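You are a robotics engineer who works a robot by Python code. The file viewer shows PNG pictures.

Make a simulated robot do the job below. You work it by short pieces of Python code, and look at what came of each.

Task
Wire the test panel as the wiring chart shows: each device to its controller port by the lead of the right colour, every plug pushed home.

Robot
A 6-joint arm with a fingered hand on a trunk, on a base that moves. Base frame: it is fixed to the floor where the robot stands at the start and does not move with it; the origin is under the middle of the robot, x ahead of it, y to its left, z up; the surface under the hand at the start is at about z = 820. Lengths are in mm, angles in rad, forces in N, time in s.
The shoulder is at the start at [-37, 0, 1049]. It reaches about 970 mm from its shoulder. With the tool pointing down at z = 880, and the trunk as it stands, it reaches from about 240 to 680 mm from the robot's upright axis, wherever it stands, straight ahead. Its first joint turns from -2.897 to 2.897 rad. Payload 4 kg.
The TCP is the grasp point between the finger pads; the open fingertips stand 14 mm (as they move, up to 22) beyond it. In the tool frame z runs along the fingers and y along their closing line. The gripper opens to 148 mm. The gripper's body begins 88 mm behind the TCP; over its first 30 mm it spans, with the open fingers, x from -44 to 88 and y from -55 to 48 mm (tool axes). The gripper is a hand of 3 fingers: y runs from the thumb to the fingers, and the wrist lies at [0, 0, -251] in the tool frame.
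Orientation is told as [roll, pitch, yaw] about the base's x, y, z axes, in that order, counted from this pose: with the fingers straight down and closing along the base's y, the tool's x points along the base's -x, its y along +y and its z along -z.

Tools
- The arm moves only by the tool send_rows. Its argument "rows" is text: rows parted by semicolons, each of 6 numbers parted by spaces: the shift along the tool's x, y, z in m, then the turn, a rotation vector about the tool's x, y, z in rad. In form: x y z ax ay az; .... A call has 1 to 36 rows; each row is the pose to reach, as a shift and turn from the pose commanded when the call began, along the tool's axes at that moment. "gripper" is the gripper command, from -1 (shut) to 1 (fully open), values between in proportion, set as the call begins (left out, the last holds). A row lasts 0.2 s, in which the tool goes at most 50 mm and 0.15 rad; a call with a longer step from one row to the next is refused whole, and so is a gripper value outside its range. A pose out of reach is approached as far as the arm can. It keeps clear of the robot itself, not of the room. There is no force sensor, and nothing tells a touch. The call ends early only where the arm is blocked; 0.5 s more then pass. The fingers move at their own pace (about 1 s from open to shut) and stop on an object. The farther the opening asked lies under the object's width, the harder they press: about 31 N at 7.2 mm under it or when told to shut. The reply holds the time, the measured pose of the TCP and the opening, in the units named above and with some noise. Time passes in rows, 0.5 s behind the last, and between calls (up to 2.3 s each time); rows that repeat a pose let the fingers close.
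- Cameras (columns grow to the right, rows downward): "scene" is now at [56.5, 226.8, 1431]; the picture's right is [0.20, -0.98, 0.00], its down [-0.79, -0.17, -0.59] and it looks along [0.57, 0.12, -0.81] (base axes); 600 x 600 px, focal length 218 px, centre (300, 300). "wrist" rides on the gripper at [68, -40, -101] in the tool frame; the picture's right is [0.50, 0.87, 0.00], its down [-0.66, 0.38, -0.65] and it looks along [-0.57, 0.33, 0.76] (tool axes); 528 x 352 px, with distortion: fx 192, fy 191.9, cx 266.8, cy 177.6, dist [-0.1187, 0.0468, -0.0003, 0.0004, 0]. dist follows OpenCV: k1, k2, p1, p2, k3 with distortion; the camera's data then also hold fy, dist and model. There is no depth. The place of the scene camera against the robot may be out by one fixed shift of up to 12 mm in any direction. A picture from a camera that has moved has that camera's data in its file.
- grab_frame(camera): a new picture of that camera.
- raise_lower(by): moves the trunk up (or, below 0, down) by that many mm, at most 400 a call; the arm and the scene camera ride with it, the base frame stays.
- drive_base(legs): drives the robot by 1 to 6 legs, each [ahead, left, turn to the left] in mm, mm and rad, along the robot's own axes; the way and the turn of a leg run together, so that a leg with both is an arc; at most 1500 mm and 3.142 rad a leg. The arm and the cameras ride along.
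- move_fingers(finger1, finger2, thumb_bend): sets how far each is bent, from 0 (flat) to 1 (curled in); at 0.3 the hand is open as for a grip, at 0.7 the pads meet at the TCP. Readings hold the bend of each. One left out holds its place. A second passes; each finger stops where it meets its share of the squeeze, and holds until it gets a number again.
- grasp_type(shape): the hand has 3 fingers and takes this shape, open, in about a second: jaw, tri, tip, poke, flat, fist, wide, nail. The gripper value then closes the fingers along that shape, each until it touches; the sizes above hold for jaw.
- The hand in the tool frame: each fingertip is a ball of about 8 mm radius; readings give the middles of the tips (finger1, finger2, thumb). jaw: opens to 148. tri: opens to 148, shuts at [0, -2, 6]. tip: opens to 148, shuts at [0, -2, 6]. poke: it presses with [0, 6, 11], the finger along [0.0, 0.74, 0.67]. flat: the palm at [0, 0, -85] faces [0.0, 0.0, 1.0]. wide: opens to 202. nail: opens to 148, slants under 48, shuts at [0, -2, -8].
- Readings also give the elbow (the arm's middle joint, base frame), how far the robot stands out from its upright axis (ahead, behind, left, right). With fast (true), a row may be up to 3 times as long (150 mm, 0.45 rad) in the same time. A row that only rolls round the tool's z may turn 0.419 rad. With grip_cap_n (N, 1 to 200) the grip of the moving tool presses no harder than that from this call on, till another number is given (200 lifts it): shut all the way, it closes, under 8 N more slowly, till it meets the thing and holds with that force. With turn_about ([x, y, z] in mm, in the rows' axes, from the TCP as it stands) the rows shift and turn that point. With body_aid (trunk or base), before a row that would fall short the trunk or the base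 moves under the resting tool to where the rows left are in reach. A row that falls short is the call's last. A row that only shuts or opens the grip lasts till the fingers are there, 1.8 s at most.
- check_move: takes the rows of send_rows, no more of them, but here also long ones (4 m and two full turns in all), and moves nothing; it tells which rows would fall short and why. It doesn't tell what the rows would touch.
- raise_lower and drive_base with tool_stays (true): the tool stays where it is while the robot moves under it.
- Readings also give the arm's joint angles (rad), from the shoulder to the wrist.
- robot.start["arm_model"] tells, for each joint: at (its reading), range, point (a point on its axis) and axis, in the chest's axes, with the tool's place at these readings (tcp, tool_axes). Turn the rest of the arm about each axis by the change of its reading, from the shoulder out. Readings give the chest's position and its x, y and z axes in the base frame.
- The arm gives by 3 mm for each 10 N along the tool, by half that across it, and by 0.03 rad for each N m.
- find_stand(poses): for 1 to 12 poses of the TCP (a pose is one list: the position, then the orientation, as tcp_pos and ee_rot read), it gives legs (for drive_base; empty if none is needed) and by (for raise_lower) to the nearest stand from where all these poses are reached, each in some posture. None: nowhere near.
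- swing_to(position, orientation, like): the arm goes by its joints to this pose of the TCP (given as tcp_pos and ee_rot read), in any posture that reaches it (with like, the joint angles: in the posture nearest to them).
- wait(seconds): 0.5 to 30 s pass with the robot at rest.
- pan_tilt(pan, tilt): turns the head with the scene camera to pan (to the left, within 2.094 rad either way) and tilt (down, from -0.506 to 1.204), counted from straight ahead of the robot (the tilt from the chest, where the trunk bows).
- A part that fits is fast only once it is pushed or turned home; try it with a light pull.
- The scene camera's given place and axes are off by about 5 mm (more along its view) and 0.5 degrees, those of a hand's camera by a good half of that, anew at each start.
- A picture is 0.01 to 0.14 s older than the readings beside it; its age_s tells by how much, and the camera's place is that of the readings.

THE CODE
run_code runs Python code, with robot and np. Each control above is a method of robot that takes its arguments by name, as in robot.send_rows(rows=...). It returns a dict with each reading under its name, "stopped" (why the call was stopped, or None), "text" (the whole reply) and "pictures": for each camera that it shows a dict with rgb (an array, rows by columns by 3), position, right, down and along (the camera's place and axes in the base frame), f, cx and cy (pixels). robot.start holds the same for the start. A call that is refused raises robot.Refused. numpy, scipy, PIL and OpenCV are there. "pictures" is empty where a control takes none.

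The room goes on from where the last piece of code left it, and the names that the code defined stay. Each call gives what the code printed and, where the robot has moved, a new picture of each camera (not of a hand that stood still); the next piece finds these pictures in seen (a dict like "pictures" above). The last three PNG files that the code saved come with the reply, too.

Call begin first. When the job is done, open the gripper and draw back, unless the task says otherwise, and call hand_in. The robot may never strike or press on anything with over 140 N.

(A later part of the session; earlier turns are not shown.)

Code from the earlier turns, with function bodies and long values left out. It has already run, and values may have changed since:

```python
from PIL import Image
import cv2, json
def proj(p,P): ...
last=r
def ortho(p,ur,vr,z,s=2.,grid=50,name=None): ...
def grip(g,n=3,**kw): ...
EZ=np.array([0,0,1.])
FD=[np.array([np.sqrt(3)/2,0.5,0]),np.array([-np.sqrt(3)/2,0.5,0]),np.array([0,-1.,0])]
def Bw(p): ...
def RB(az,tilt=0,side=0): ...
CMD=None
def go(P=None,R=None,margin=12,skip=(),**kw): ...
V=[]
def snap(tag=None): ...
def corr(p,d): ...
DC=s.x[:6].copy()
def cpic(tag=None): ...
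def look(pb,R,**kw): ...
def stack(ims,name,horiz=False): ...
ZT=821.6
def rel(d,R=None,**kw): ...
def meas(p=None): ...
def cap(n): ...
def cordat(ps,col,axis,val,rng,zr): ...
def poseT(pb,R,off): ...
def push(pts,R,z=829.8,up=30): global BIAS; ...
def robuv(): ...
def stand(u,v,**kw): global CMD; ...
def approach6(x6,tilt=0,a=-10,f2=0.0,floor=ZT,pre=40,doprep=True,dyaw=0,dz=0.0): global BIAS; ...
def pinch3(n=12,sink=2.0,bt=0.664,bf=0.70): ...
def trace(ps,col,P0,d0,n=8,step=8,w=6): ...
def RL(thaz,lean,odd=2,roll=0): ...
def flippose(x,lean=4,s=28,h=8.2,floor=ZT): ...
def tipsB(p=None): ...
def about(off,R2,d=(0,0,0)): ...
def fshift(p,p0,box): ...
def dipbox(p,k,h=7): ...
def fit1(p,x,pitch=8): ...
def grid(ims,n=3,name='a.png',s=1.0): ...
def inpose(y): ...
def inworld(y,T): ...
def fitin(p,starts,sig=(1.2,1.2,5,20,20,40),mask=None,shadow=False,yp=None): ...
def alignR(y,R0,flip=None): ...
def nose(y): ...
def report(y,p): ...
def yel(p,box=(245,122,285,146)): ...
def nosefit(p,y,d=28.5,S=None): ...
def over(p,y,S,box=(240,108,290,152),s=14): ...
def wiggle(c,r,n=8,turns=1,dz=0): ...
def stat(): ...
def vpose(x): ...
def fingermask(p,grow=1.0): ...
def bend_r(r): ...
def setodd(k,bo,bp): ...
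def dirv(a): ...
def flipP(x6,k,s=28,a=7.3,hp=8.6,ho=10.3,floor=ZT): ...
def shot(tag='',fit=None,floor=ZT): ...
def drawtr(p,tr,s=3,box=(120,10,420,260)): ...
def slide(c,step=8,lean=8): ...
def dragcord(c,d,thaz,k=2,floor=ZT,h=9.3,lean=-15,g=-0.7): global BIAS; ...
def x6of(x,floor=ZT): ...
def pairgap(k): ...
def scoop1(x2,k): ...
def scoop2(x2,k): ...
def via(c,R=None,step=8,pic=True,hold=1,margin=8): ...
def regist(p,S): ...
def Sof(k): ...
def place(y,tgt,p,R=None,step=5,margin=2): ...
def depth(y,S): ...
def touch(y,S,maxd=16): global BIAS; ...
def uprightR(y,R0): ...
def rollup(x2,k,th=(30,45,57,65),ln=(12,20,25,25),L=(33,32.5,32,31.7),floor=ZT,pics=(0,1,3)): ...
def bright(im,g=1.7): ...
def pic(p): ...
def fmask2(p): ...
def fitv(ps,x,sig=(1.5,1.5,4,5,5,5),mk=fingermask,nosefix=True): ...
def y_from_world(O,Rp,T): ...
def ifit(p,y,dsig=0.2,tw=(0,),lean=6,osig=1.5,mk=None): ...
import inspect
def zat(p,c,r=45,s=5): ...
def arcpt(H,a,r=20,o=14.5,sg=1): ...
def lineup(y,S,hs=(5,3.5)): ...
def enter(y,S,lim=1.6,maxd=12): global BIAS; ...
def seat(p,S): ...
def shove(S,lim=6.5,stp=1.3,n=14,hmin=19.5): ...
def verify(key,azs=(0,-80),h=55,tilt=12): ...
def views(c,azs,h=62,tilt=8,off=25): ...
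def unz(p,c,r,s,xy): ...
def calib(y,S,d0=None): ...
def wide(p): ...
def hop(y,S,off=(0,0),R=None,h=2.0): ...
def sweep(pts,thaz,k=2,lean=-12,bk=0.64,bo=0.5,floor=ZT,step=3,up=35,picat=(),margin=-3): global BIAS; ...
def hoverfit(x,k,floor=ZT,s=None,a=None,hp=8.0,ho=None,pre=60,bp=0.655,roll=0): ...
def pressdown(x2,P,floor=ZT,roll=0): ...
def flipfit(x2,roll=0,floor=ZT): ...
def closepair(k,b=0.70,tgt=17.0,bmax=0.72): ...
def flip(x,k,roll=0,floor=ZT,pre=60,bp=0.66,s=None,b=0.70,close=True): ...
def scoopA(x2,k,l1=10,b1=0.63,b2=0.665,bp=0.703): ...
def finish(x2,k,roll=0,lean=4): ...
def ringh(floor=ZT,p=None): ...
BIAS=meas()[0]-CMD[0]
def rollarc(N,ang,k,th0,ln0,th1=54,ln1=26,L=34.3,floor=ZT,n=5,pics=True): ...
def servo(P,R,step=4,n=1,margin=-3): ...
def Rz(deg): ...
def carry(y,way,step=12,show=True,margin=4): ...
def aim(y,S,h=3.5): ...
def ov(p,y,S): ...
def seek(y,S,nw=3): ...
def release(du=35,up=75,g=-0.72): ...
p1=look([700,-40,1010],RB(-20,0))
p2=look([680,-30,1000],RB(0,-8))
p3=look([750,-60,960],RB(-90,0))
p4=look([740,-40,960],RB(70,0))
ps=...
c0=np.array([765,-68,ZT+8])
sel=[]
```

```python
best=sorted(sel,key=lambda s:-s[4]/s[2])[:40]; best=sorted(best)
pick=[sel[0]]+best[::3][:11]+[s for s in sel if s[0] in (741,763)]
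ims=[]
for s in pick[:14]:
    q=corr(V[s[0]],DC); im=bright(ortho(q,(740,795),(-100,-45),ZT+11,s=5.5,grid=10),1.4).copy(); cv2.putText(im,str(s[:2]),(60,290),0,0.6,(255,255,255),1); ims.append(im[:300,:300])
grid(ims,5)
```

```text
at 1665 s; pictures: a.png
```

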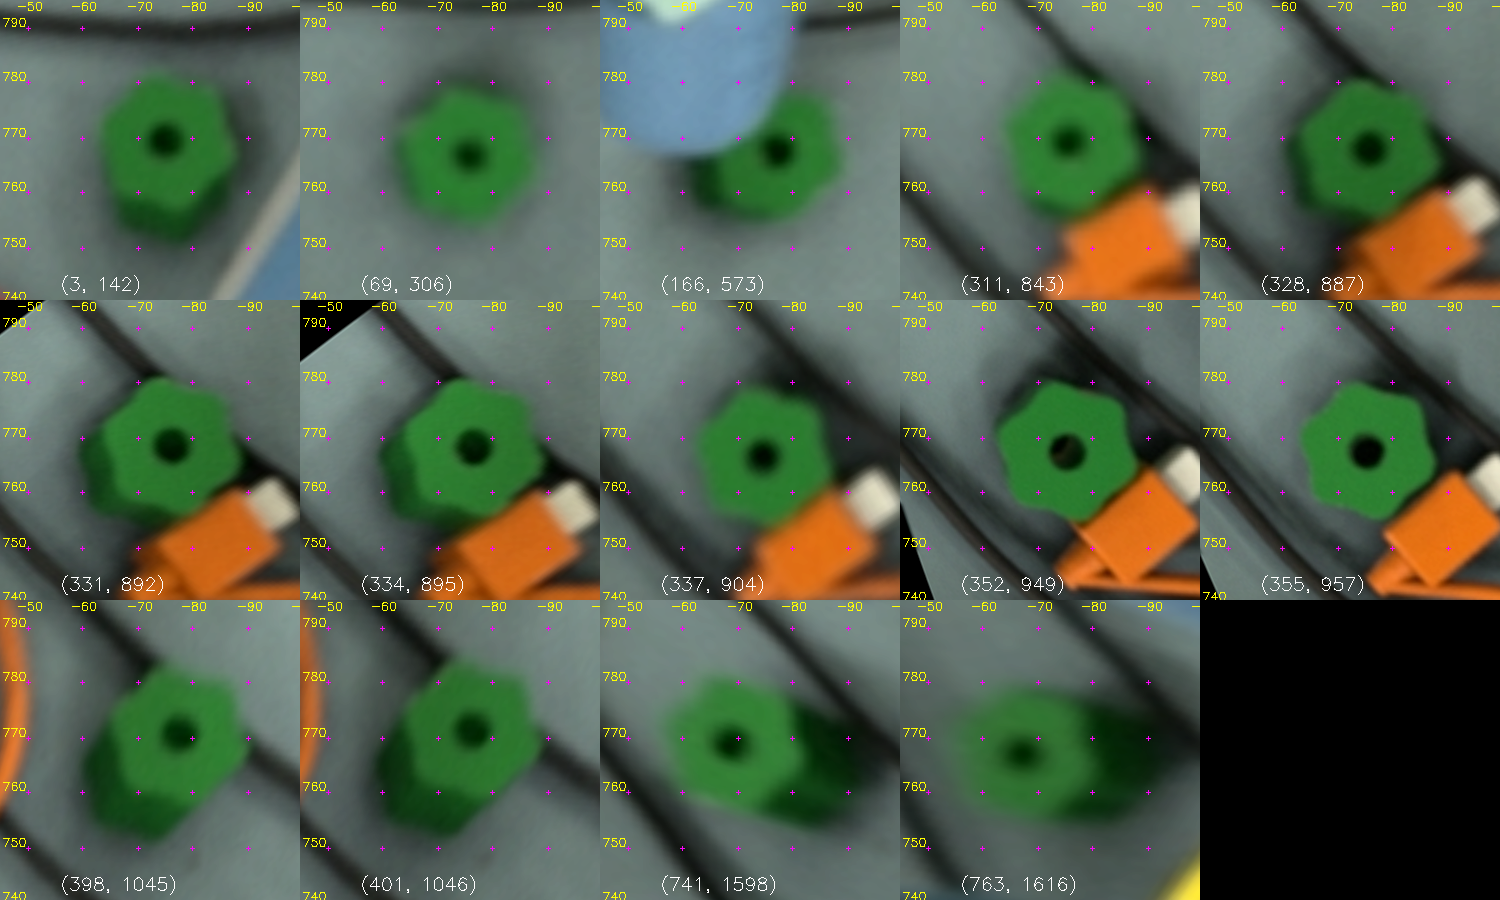

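```python
ps=views([790,-10,ZT],(-80,75,0),h=70)+ps[:1]+[ps[3]]
for u in (805,790,775,760,740,720):
    print(u,[np.round(np.r_[cordat(ps,'black','u',u,r,(ZT,ZT+50))[0]-[0,0,ZT]],1).tolist() for r in ((-20,10),(-60,-24))])
stack([ortho(q,(690,870),(-90,60),ZT+4,s=3.5,grid=20) for q in ps[:3]],'a.png',True)
```

```text
805 [[805.0, -3.0, 9.0], [805.0, -37.0, 12.5]]
790 [[790.0, -4.0, 9.0], [790.0, -39.5, 15.5]]
775 [[775.0, -4.5, 10.5], [775.0, -42.5, 19.5]]
760 [[760.0, -4.5, 13.0], [760.0, -47.5, 12.0]]
740 [[740.0, -5.5, 18.5], [740.0, -50.0, 31.0]]
720 [[720.0, -9.0, 24.0], [720.0, -53.5, 29.0]]
at 1676 s; pictures: scene, wrist, a.png
```

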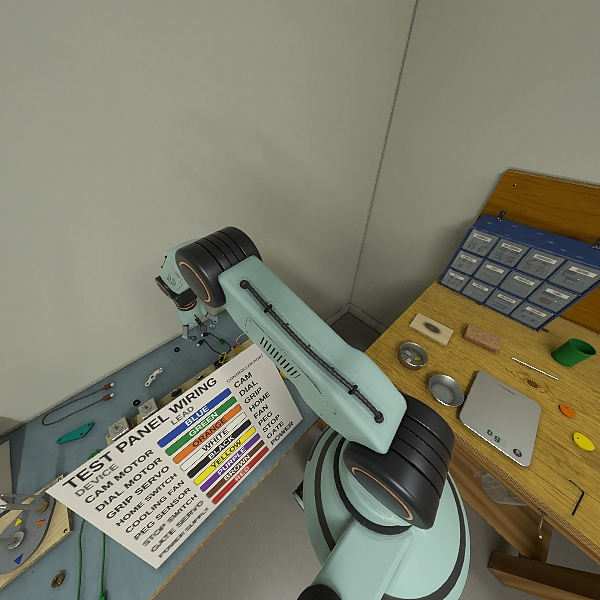

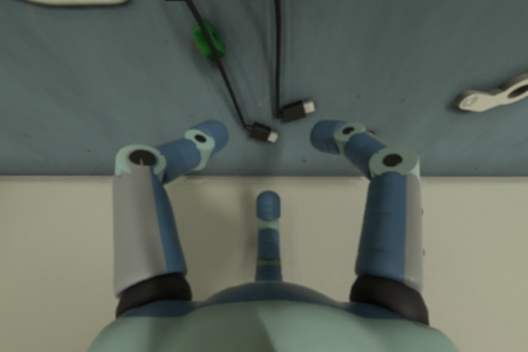

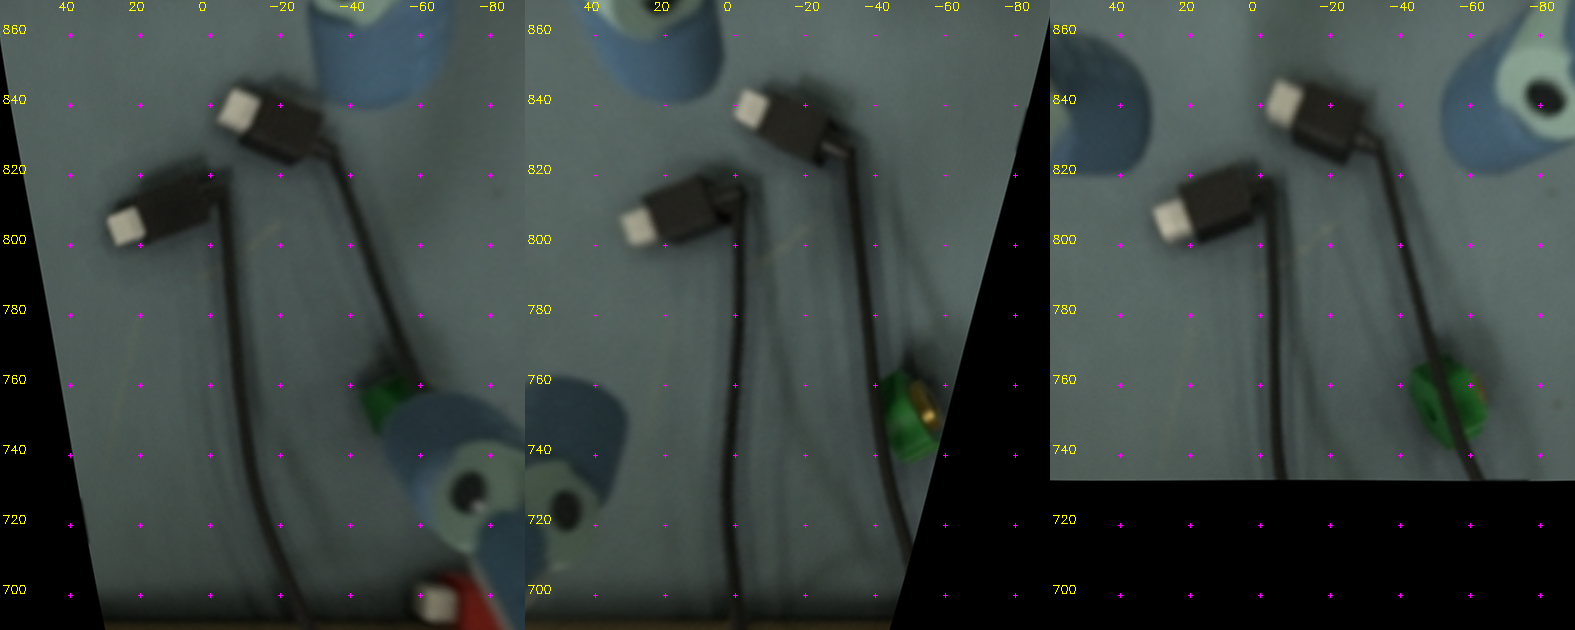

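```python
def pinchcord(C,ang,k,lean=12,bo=0.62,bp=0.655,b=0.697,floor=ZT,pre=45):
    m=-FD[k]*4.7+EZ*6; R=RL(ang,lean,k); P=poseT(np.array(C,float)+[0,0,floor],R,m)
    go(P+[0,0,pre],R,show=False,margin=4); grip(-0.7,3,grip_cap_n=200); setodd(k,bo,bp)
    go(P+[0,0,18],R,hold=2,show=False,margin=2); servo(P,R); cap(10); shot('down',floor=floor)
    setodd(k,None,b); shot('gap %s'%pairgap(k),floor=floor)
ims=[]; k=1
pinchcord((785,-4.2,9.0),-25,k)
grid(ims,3)
```

```text
down [ 9.2 15.1  9.6] [0.65, 0.62, 0.65] 
gap 20.0 [ 8.9 14.7  9.5] [0.68, 0.62, 0.68]
at 1683 s; pictures: scene, wrist, a.png
```

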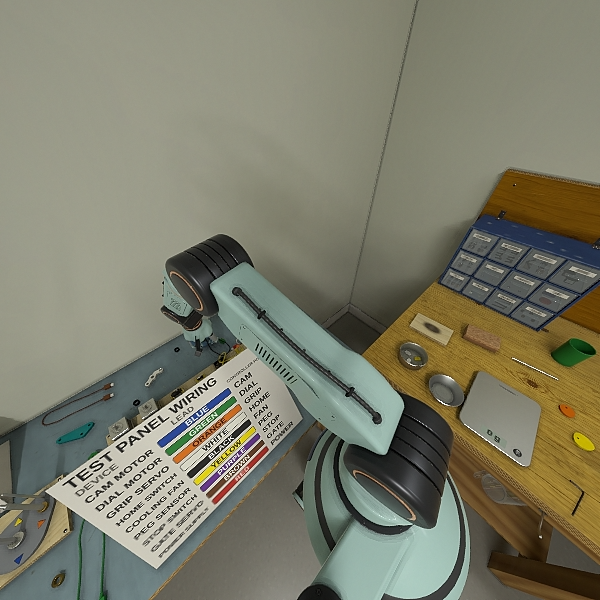

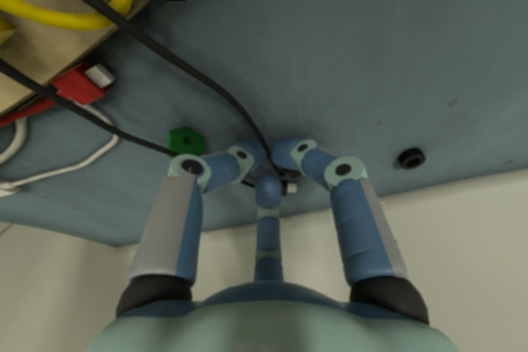

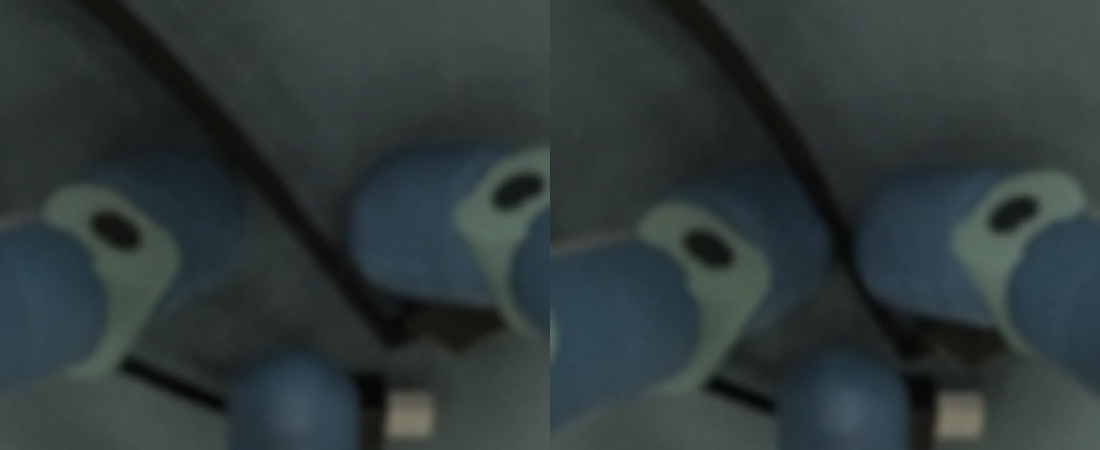

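```python
ims=[]; m=-FD[k]*4.7+EZ*6
setodd(k,None,0.703)
go(*about(m,RL(-15,12,k),Bw([-22,8,2])),step=4,astep=0.04,show=False,margin=2); wide(cpic()); print(pairgap(k))
go(*about(m,RL(-5,12,k),Bw([-26,10,1])),step=4,astep=0.04,show=False,margin=2); wide(cpic()); print(pairgap(k))
grid(ims,2)
```

```text
15.2
15.2
at 1687 s; pictures: scene, wrist, a.png
```

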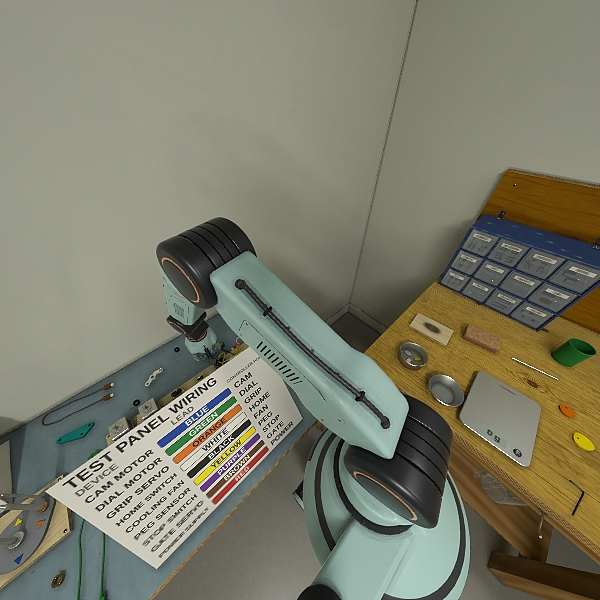

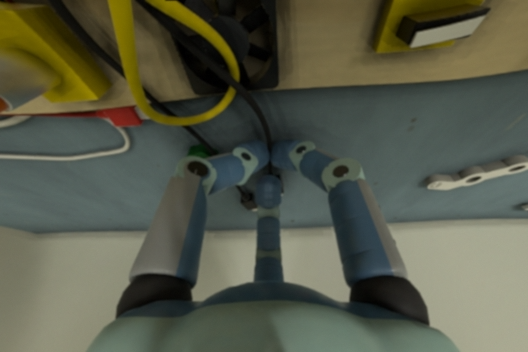

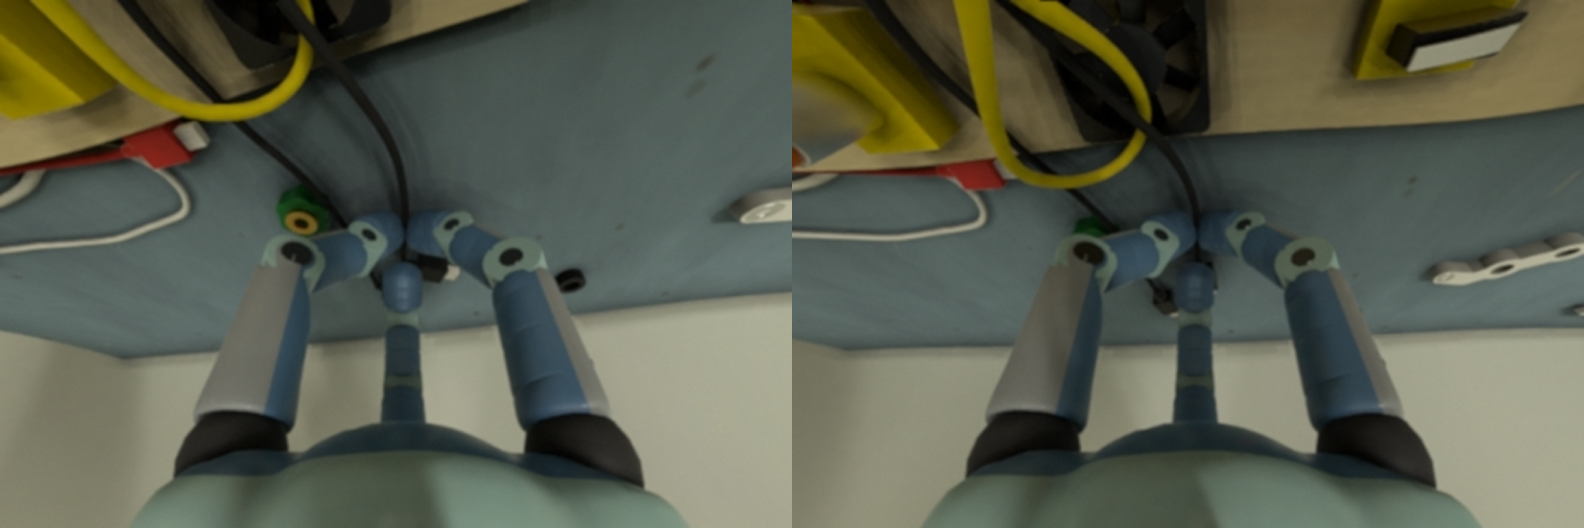

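```python
ims=[]
setodd(k,None,0.65); rel([0,0,45],step=8,show=False); grip(-0.3,3,grip_cap_n=200)
ps=views([775,-5,ZT],(-80,75,0),h=75)
stack([ortho(q,(670,870),(-90,60),ZT+4,s=3.5,grid=20) for q in ps[:3]],'a.png',True)
```

```text
at 1701 s; pictures: scene, wrist, a.png
```

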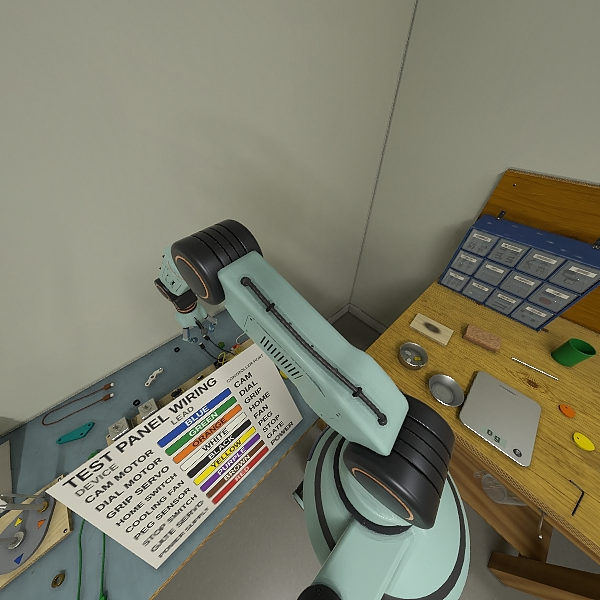

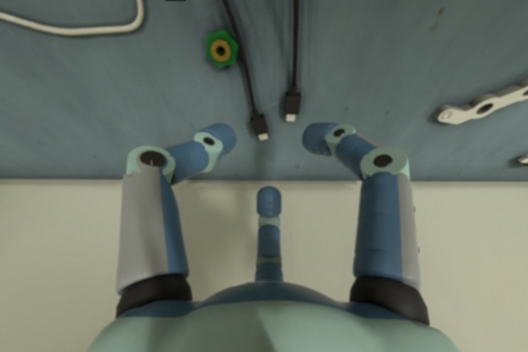

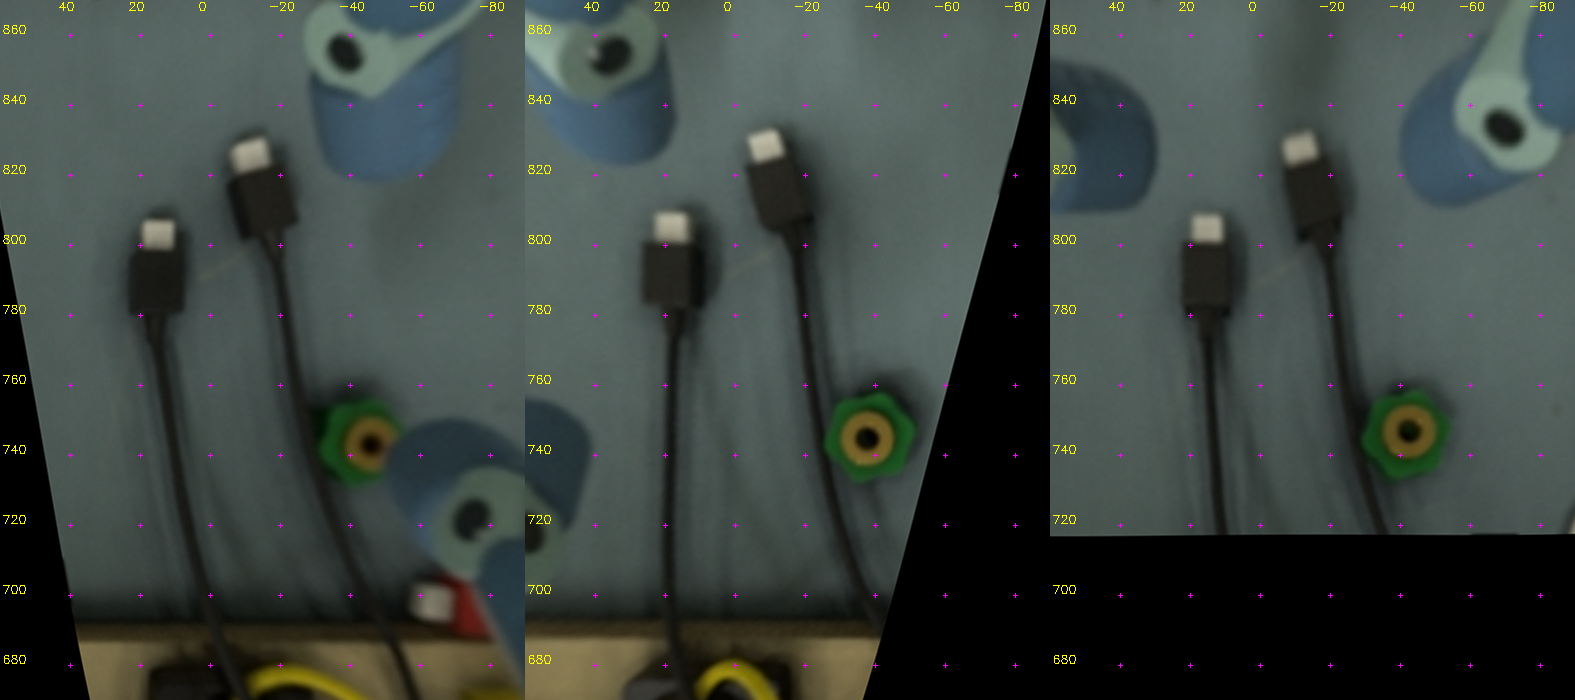

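```python
ps=[look([650,-10,985],RB(0,-12)),look([650,-40,975],RB(-80,0)),look([650,30,975],RB(80,0)),look([625,-10,985],RB(-170,0))]
grid([cv2.resize(q['rgb'],None,fx=1.6,fy=1.6,interpolation=cv2.INTER_CUBIC) for q in ps],2)
for v in (-60,-45,-30,-15): print('leg1',v,np.round(cordat(ps,'yellow','v',v,(590,650),(860,930))[0],1))
for u in (590,605,620,635,650,665): print('u',u,np.round(cordat(ps,'yellow','u',u,(-50,40),(850,940))[0],1))
```

```text
Traceback (most recent call last):
  File "code255", line 1, in <module>
    ps=[look([650,-10,985],RB(0,-12)),look([650,-40,975],RB(-80,0)),look([650,30,975],RB(80,0)),look([625,-10,985],RB(-170,0))]
                                                                                                ~~~~^^^^^^^^^^^^^^^^^^^^^^^^^^
  File "code28", line 5, in look
    go(Bw(pb),R,show=False,hold=2,**kw); return cpic()
    ~~^^^^^^^^^^^^^^^^^^^^^^^^^^^^^^^^^
  File "code23", line 17, in go
    if not s['ok'] or s['clear'][0]<margin: raise RuntimeError('path check: %s'%s)
                                            ^^^^^^^^^^^^^^^^^^^^^^^^^^^^^^^^^^^^^^
RuntimeError: path check: {'ok': np.False_, 'why': '', 'q': array([-0.2,  0.5,  0. ,  1.9, -0. ,  0.7, -4.2]), 'clear': (75.9, 'chart', 'finger'), 'jm': np.float64(-1.16), 'dq': np.float64(0.06)}
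at 1711 s; pictures: scene, wrist
```

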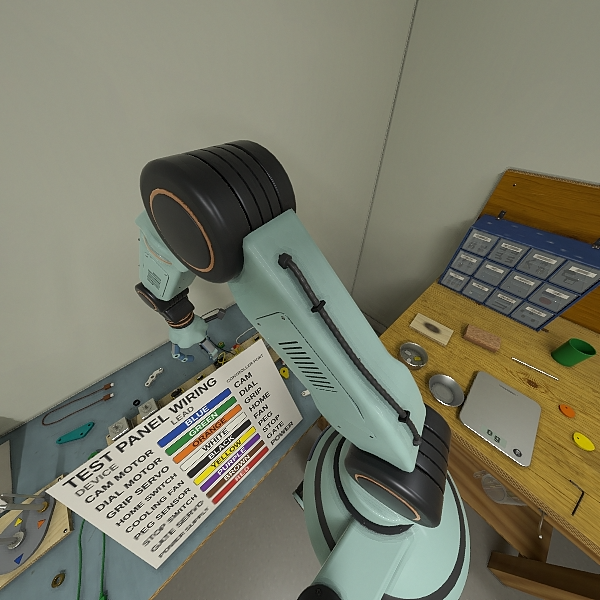

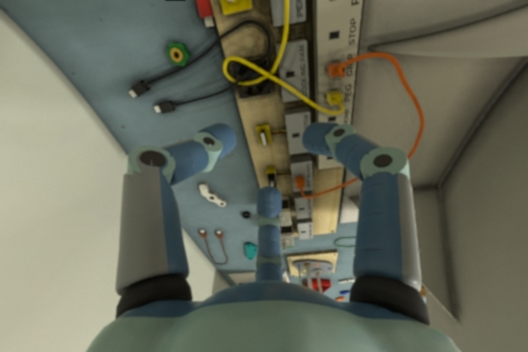

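```python
ps=[corr(q,DC) for q in V[-3:]]
grid([cv2.resize(q['rgb'][:230,100:460],None,fx=2.3,fy=2.3,interpolation=cv2.INTER_CUBIC) for q in ps],2)
for v in (-60,-45,-30,-15): print('leg1',v,np.round(cordat(ps,'yellow','v',v,(590,650),(860,930))[0],1))
for u in (590,605,620,635,650,665): print('u',u,np.round(cordat(ps,'yellow','u',u,(-50,40),(850,940))[0],1))
```

```text
leg1 -60 [622.5 -60.  891.5]
leg1 -45 [624. -45. 909.]
leg1 -30 [629. -30. 890.]
leg1 -15 [637.  -15.  883.5]
u 590 [590.   30.5 900. ]
u 605 [605.   22.5 898.5]
u 620 [620.  10. 892.]
u 635 [635.  -19.5 881. ]
u 650 [650. -13. 886.]
u 665 [665.   -0.  857.5]
at 1711 s; pictures: a.png
```

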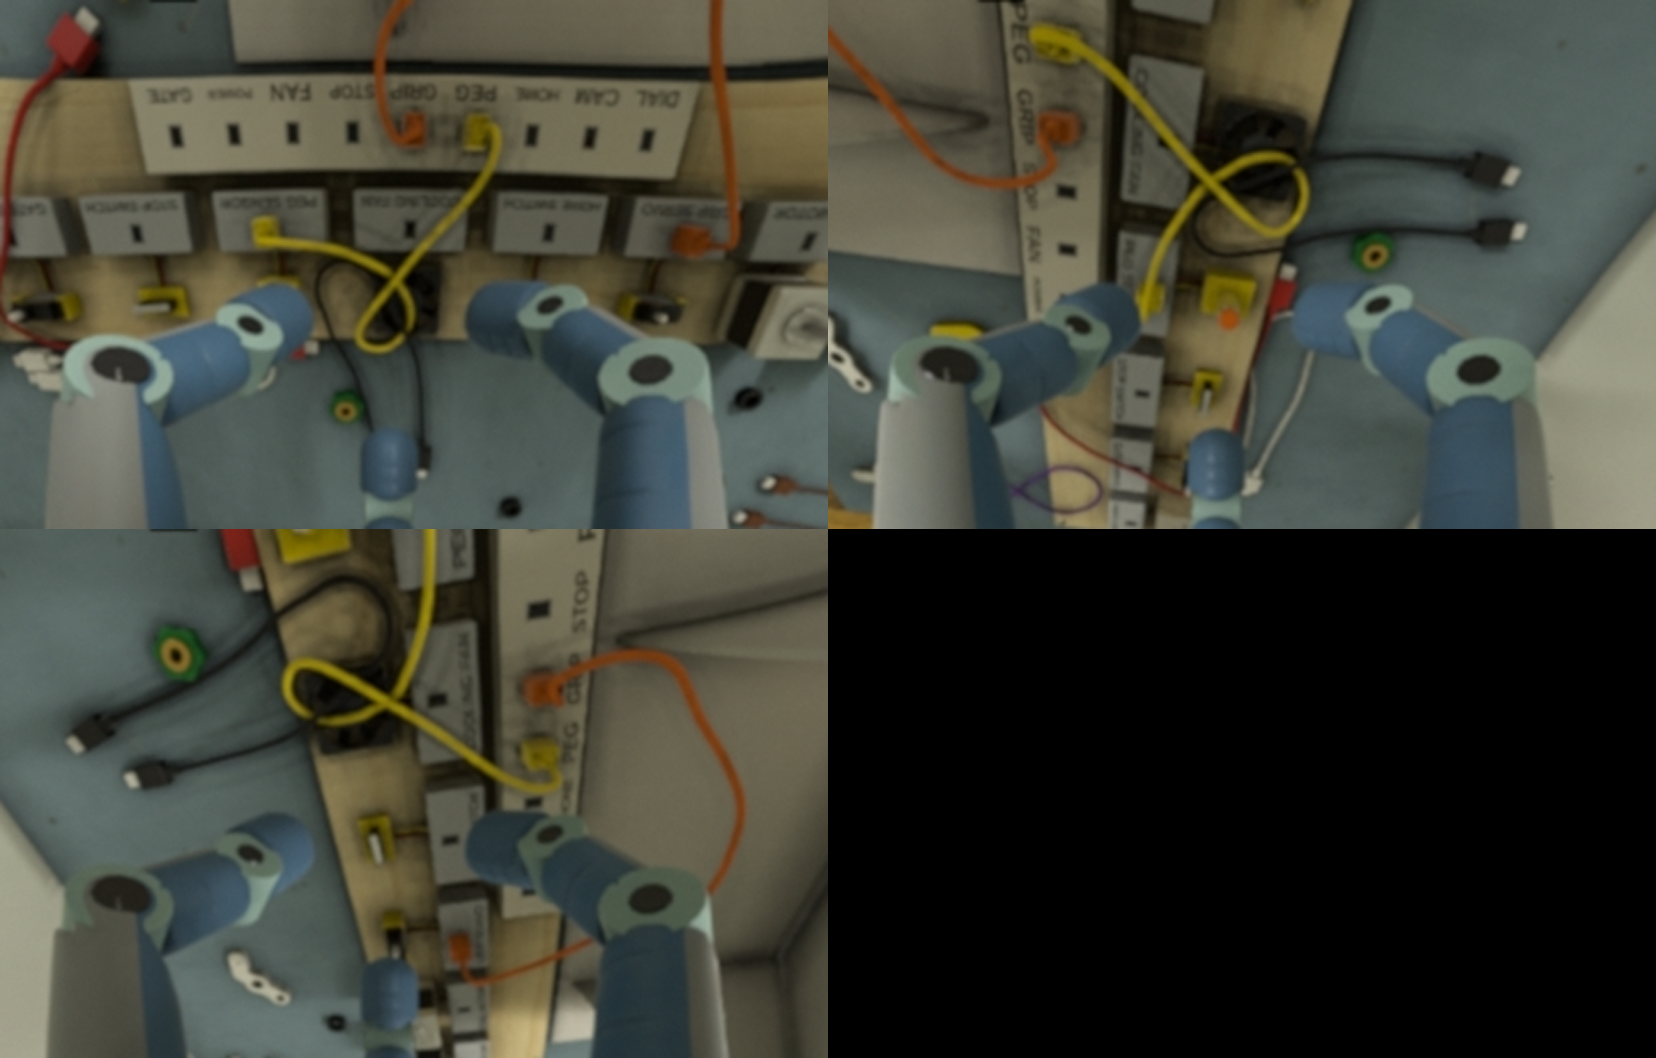

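```python
ims=[]; k=0
look([740,10,960],RB(-20,0))
x2=flip((800,16,0),k,b=0.70,s=26.5)
grid(ims,3)
```

```text
fit [798.7  16.6  -1.7] 6.9
resid [ 0.4  0.7 -5.9]
down [12.   9.8  9.6] [0.58, 0.66, 0.65] 
pair gap 14.8 [12.3  7.6  8.1] [0.58, 0.68, 0.7]
at 1724 s; pictures: scene, wrist, a.png
```

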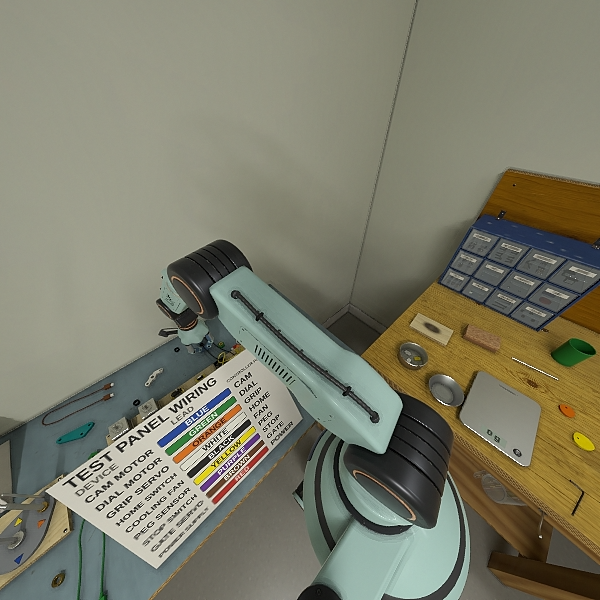

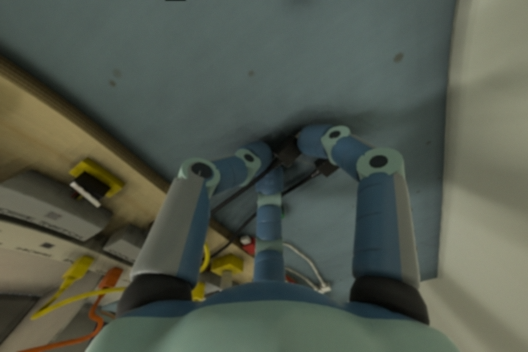

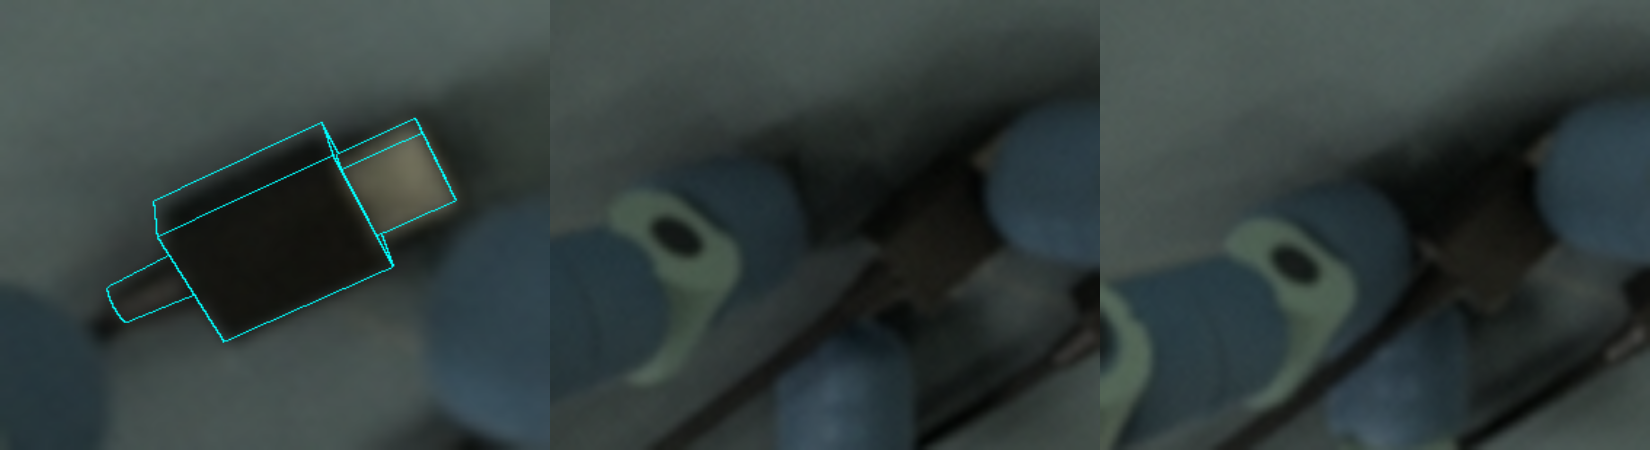

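```python
def scoopB(x2,k,floor=ZT,roll=0,ln1=26,th1=48,L=34.0):
    N=x2[:2]+dirv(x2[2])[:2]*8.1
    rollarc(N,x2[2],k,15,6 if roll==0 else 11,th1=th1,ln1=ln1,L=L,floor=floor,pics=False)
    dn=Bw(dirv(x2[2]))
    setodd(k,0.635 if roll==0 else 0.62,None); shot('a gap %s'%pairgap(k),floor=floor)
    rel(dn*2+[0,0,2.5],step=2,show=False); setodd(k,0.665 if roll==0 else 0.655,None); shot('a2 gap %s'%pairgap(k),floor=floor)
ims=[]
scoopB(x2,k)
grid([bright(i,1.5) for i in ims],3)
```

```text
top gap 14.9 [38.3 23.7 23.7] [0.58, 0.69, 0.7] 
a gap 15.2 [35.2 24.1 23.7] [0.62, 0.7, 0.7] 
a2 gap 15.2 [35.1 27.  26.6] [0.66, 0.7, 0.7]
at 1730 s; pictures: scene, wrist, a.png
```

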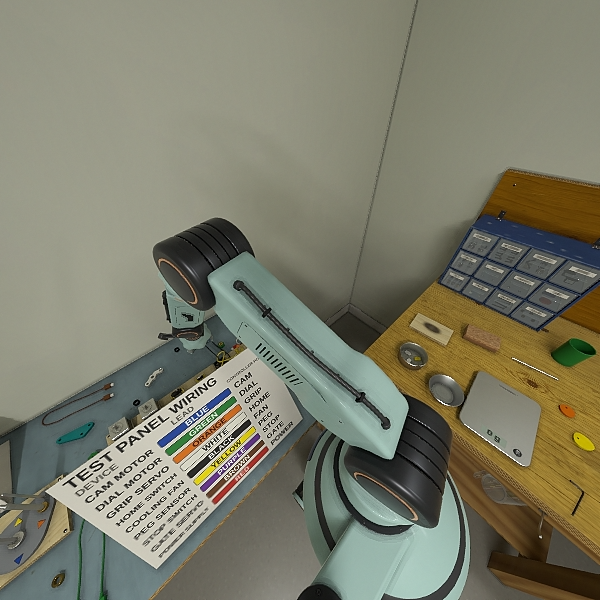

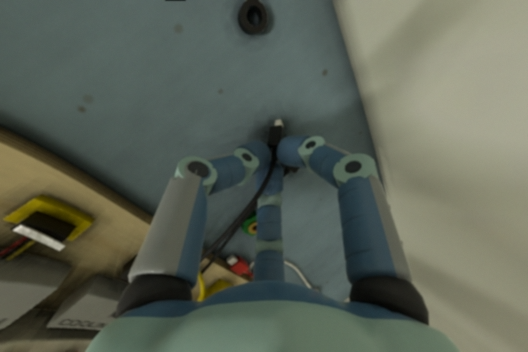

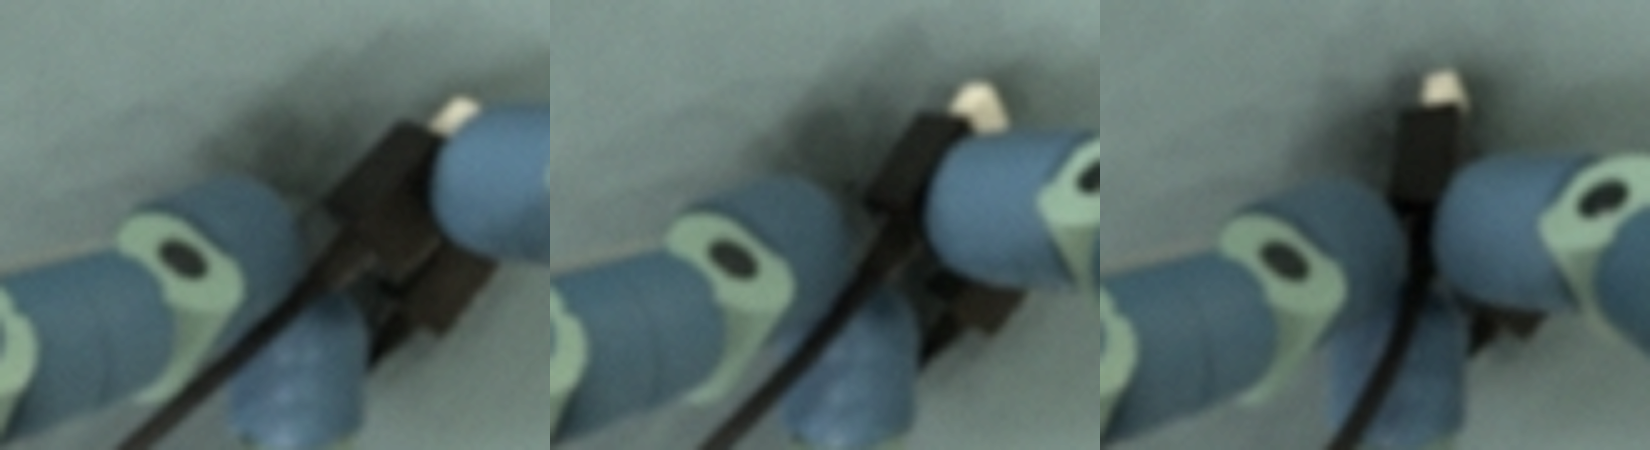

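```python
ims=[]
p=cpic()
y,e,im,al=fitin(p,[(2,1,d,lx,ly,t) for d in (27,) for lx,ly in ((25,0),(30,-10),(20,10)) for t in (-60,-90,-120)],mask=fmask2(p),sig=(3,3,3,20,20,40))
for a in al[:5]: print(a)
Image.fromarray(bright(im,1.6)).resize((im.shape[1]*2,im.shape[0]*2)).save('a.png'); print(report(y,p),ZT,np.round(last['fingertips'],1))
```

```text
(np.float64(3.8), [2.4, 3.3, 24.5, 26.3, -7.1, -45.1])
(np.float64(3.8), [1.9, 3.6, 25.2, 26.2, -7.1, -45.1])
(np.float64(3.8), [2.4, 3.5, 24.6, 25.9, -7.4, -45.3])
(np.float64(3.9), [1.3, 4.2, 26.0, 26.3, -8.3, -43.6])
(np.float64(7.4), [-3.5, 4.1, 34.9, 23.9, -2.5, -130.6])
(array([817.7,  24.7, 830.5]), 'lean u,v', array([39.4, 17.5]), 'yaw', np.float64(88.7)) 821.6 [[12.7  8.6  5.9]
 [-7.   5.2  5.8]
 [ 0.  -8.3  5.9]]
at 1730 s; pictures: a.png
```

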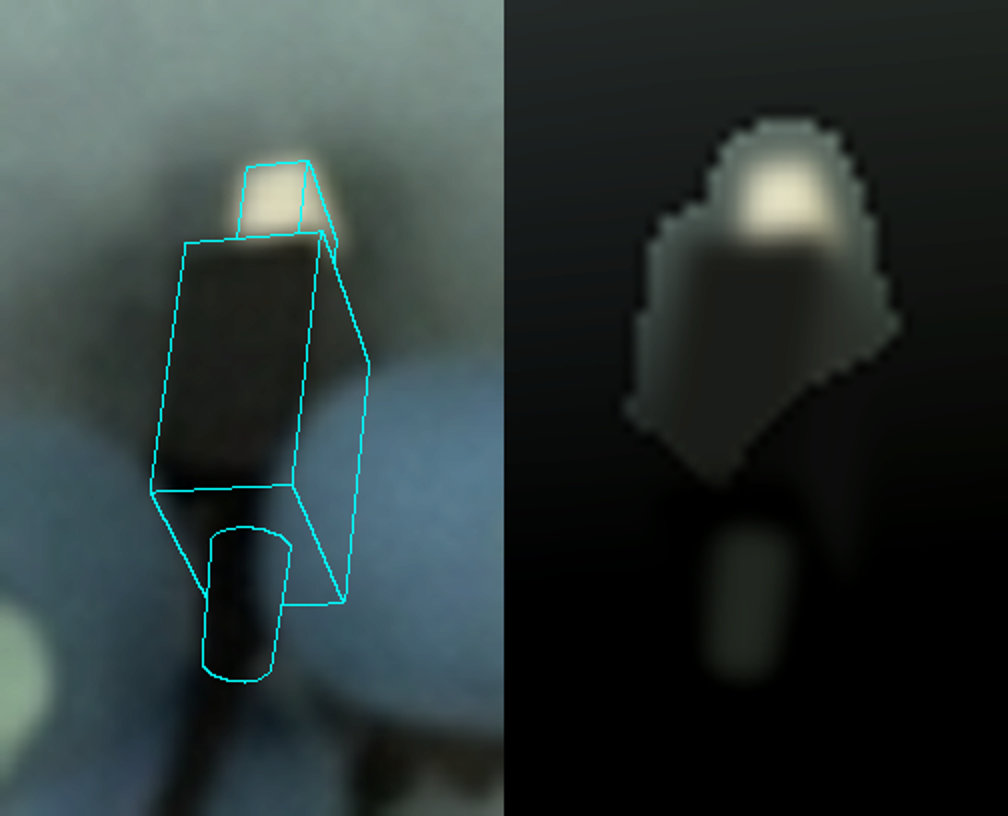

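```python
ims=[]
rel(Bw([2,3,2]),step=2,show=False); setodd(k,0.682,None); shot('b')
def finish(x2,k,roll=0,lean=4,l0=None,up=15):
    grip(-0.96,4,grip_cap_n=200); shot('c')
    rel([0,0,12],step=3,show=False)
    go(*about([0,0,6],RL(x2[2],lean,k),(0,0,up)),astep=0.06,hold=2,show=False,margin=2); p=shot('held')
    t0={0:-60,2:0,1:60}[k]+roll; c=np.mean(last['fingertips'],0)*0.7
    y,e,im,al=fitin(p,[(c[0],c[1],28,lx,ly,t0+t) for lx,ly in [(0,0),FD[k][:2]*15,(15,-8)] for t in (-25,0,25)],mask=fmask2(p),sig=(1.5,1.5,1.5,20,20,40))
    for a in al[:4]: print(a)
    ims.append(cv2.resize(im[:,:im.shape[1]//2],(550,450))); print(report(y,p)); return y,p
y,p=finish(x2,k)
grid([bright(i,1.5) for i in ims],2)
```

```text
b [35.8 28.9 28.9] [0.68, 0.7, 0.7] 
c [34.9 27.8 28.1] [0.69, 0.68, 0.69] 
held [58.  57.7 57.9] [0.7, 0.7, 0.69] 
(np.float64(3.4), [-0.6, 1.1, 24.9, 17.8, -11.7, -46.8])
(np.float64(3.4), [-1.5, 1.9, 26.7, 16.7, -11.6, -45.9])
(np.float64(3.5), [-1.4, 1.3, 25.6, 18.8, -11.6, -45.9])
(np.float64(3.6), [-1.8, 1.4, 26.1, 18.7, -11.2, -46.1])
(array([800.9,  29. , 848.7]), 'lean u,v', array([13.6, 18.5]), 'yaw', np.float64(77.8))
at 1738 s; pictures: scene, wrist, a.png
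```

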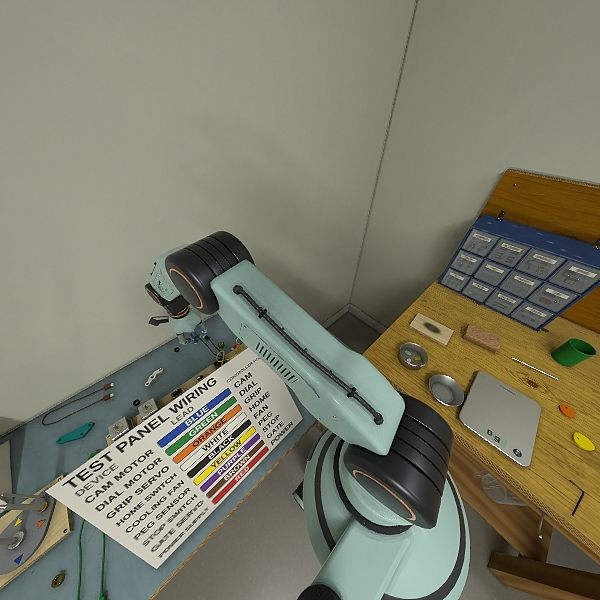

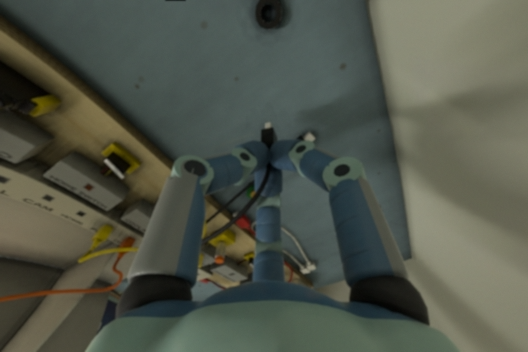

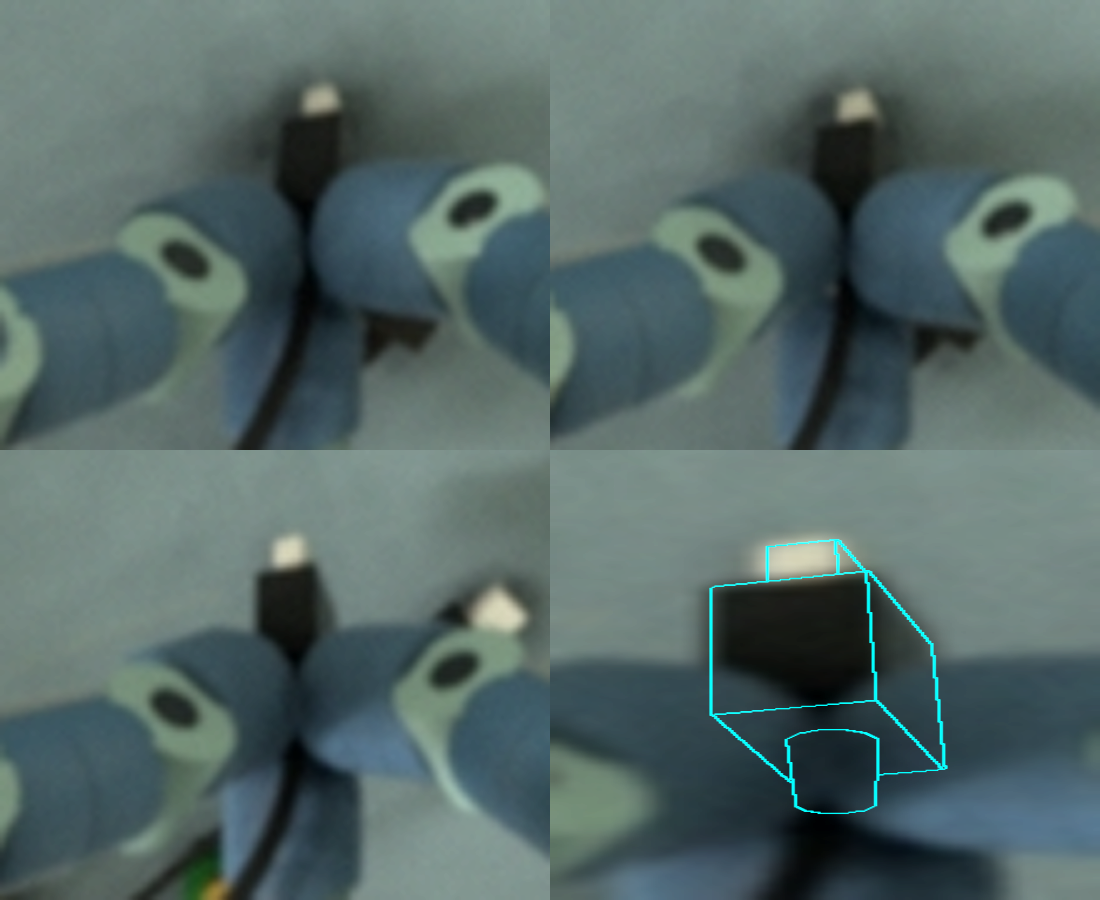

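```python
ims=[]
St=np.array([765,35,ZT])
y,p=calib([-1,1.3,26,18,-11.6,-46],St)
def straighten(y,St,frac=1.0,load=1.2,target=(0,0)):
    global BIAS
    y2=y.copy(); y2[3]+=frac*(target[0]-y[3]); y2[4]+=frac*(target[1]-y[4])
    BIAS=meas()[0]-CMD[0]; n,er,p=depth(y,St); rel([0,0,-n[2]-load],step=2,hold=1,show=False)
    P0,R0=CMD; ring=np.array([y[0],y[1],6.]); R2=uprightR(y2,R0)
    go(*about(ring,R2),astep=0.05,step=3,hold=2,show=False,margin=1); p=cpic(); pic(p); ya,im=ifit(p,y2,lean=15)
    rel([0,0,load+6],step=3,hold=2,show=False); p=cpic(); pic(p); return ifit(p,ya,lean=15,tw=(0,-15,15))[0],p
y,p=straighten(y,St)
grid(ims,3)
```

```text
fit [ -1.8   1.6  25.9  19.6 -12.1 -46.4] 3.4 [801.   29.  848.1] lean u,v [14.8 19.7] yaw 77.8
fit [ -1.8   0.7  25.9  23.1  -8.2 -43.8] 2.8 [767.9  34.3 832.8] lean u,v [ 4.9 -1.2] yaw 74.0
fit [ -2.3   0.6  25.9  25.   -8.1 -42.9] 2.8 [764.5  35.4 828.4] lean u,v [1.9 0.8] yaw 73.4
touch [(np.float64(4.4), np.float64(-0.1)), (np.float64(3.8), np.float64(0.9)), (np.float64(1.8), np.float64(0.5)), (np.float64(1.2), np.float64(1.4)), (np.float64(-0.8), np.float64(1.1)), (np.float64(-1.1), np.float64(2.4))] d 25.1
fit [ -2.7   0.3  25.1  27.4  -8.8 -40.9] 4.1 [764.5  37.1 827.3] lean u,v [3.6 2.7] yaw 71.5
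fit [ -2.4   0.6  25.1  -0.5   1.3 -44.4] 2.6 [764.   33.7 820.3] lean u,v [ 0.3 -1.6] yaw 74.5
fit [ -1.9   0.8  25.1   8.5  -3.1 -42. ] 4.2 [767.3  39.1 827.8] lean u,v [5.8 6.8] yaw 72.2
at 1750 s; pictures: scene, wrist, a.png
```

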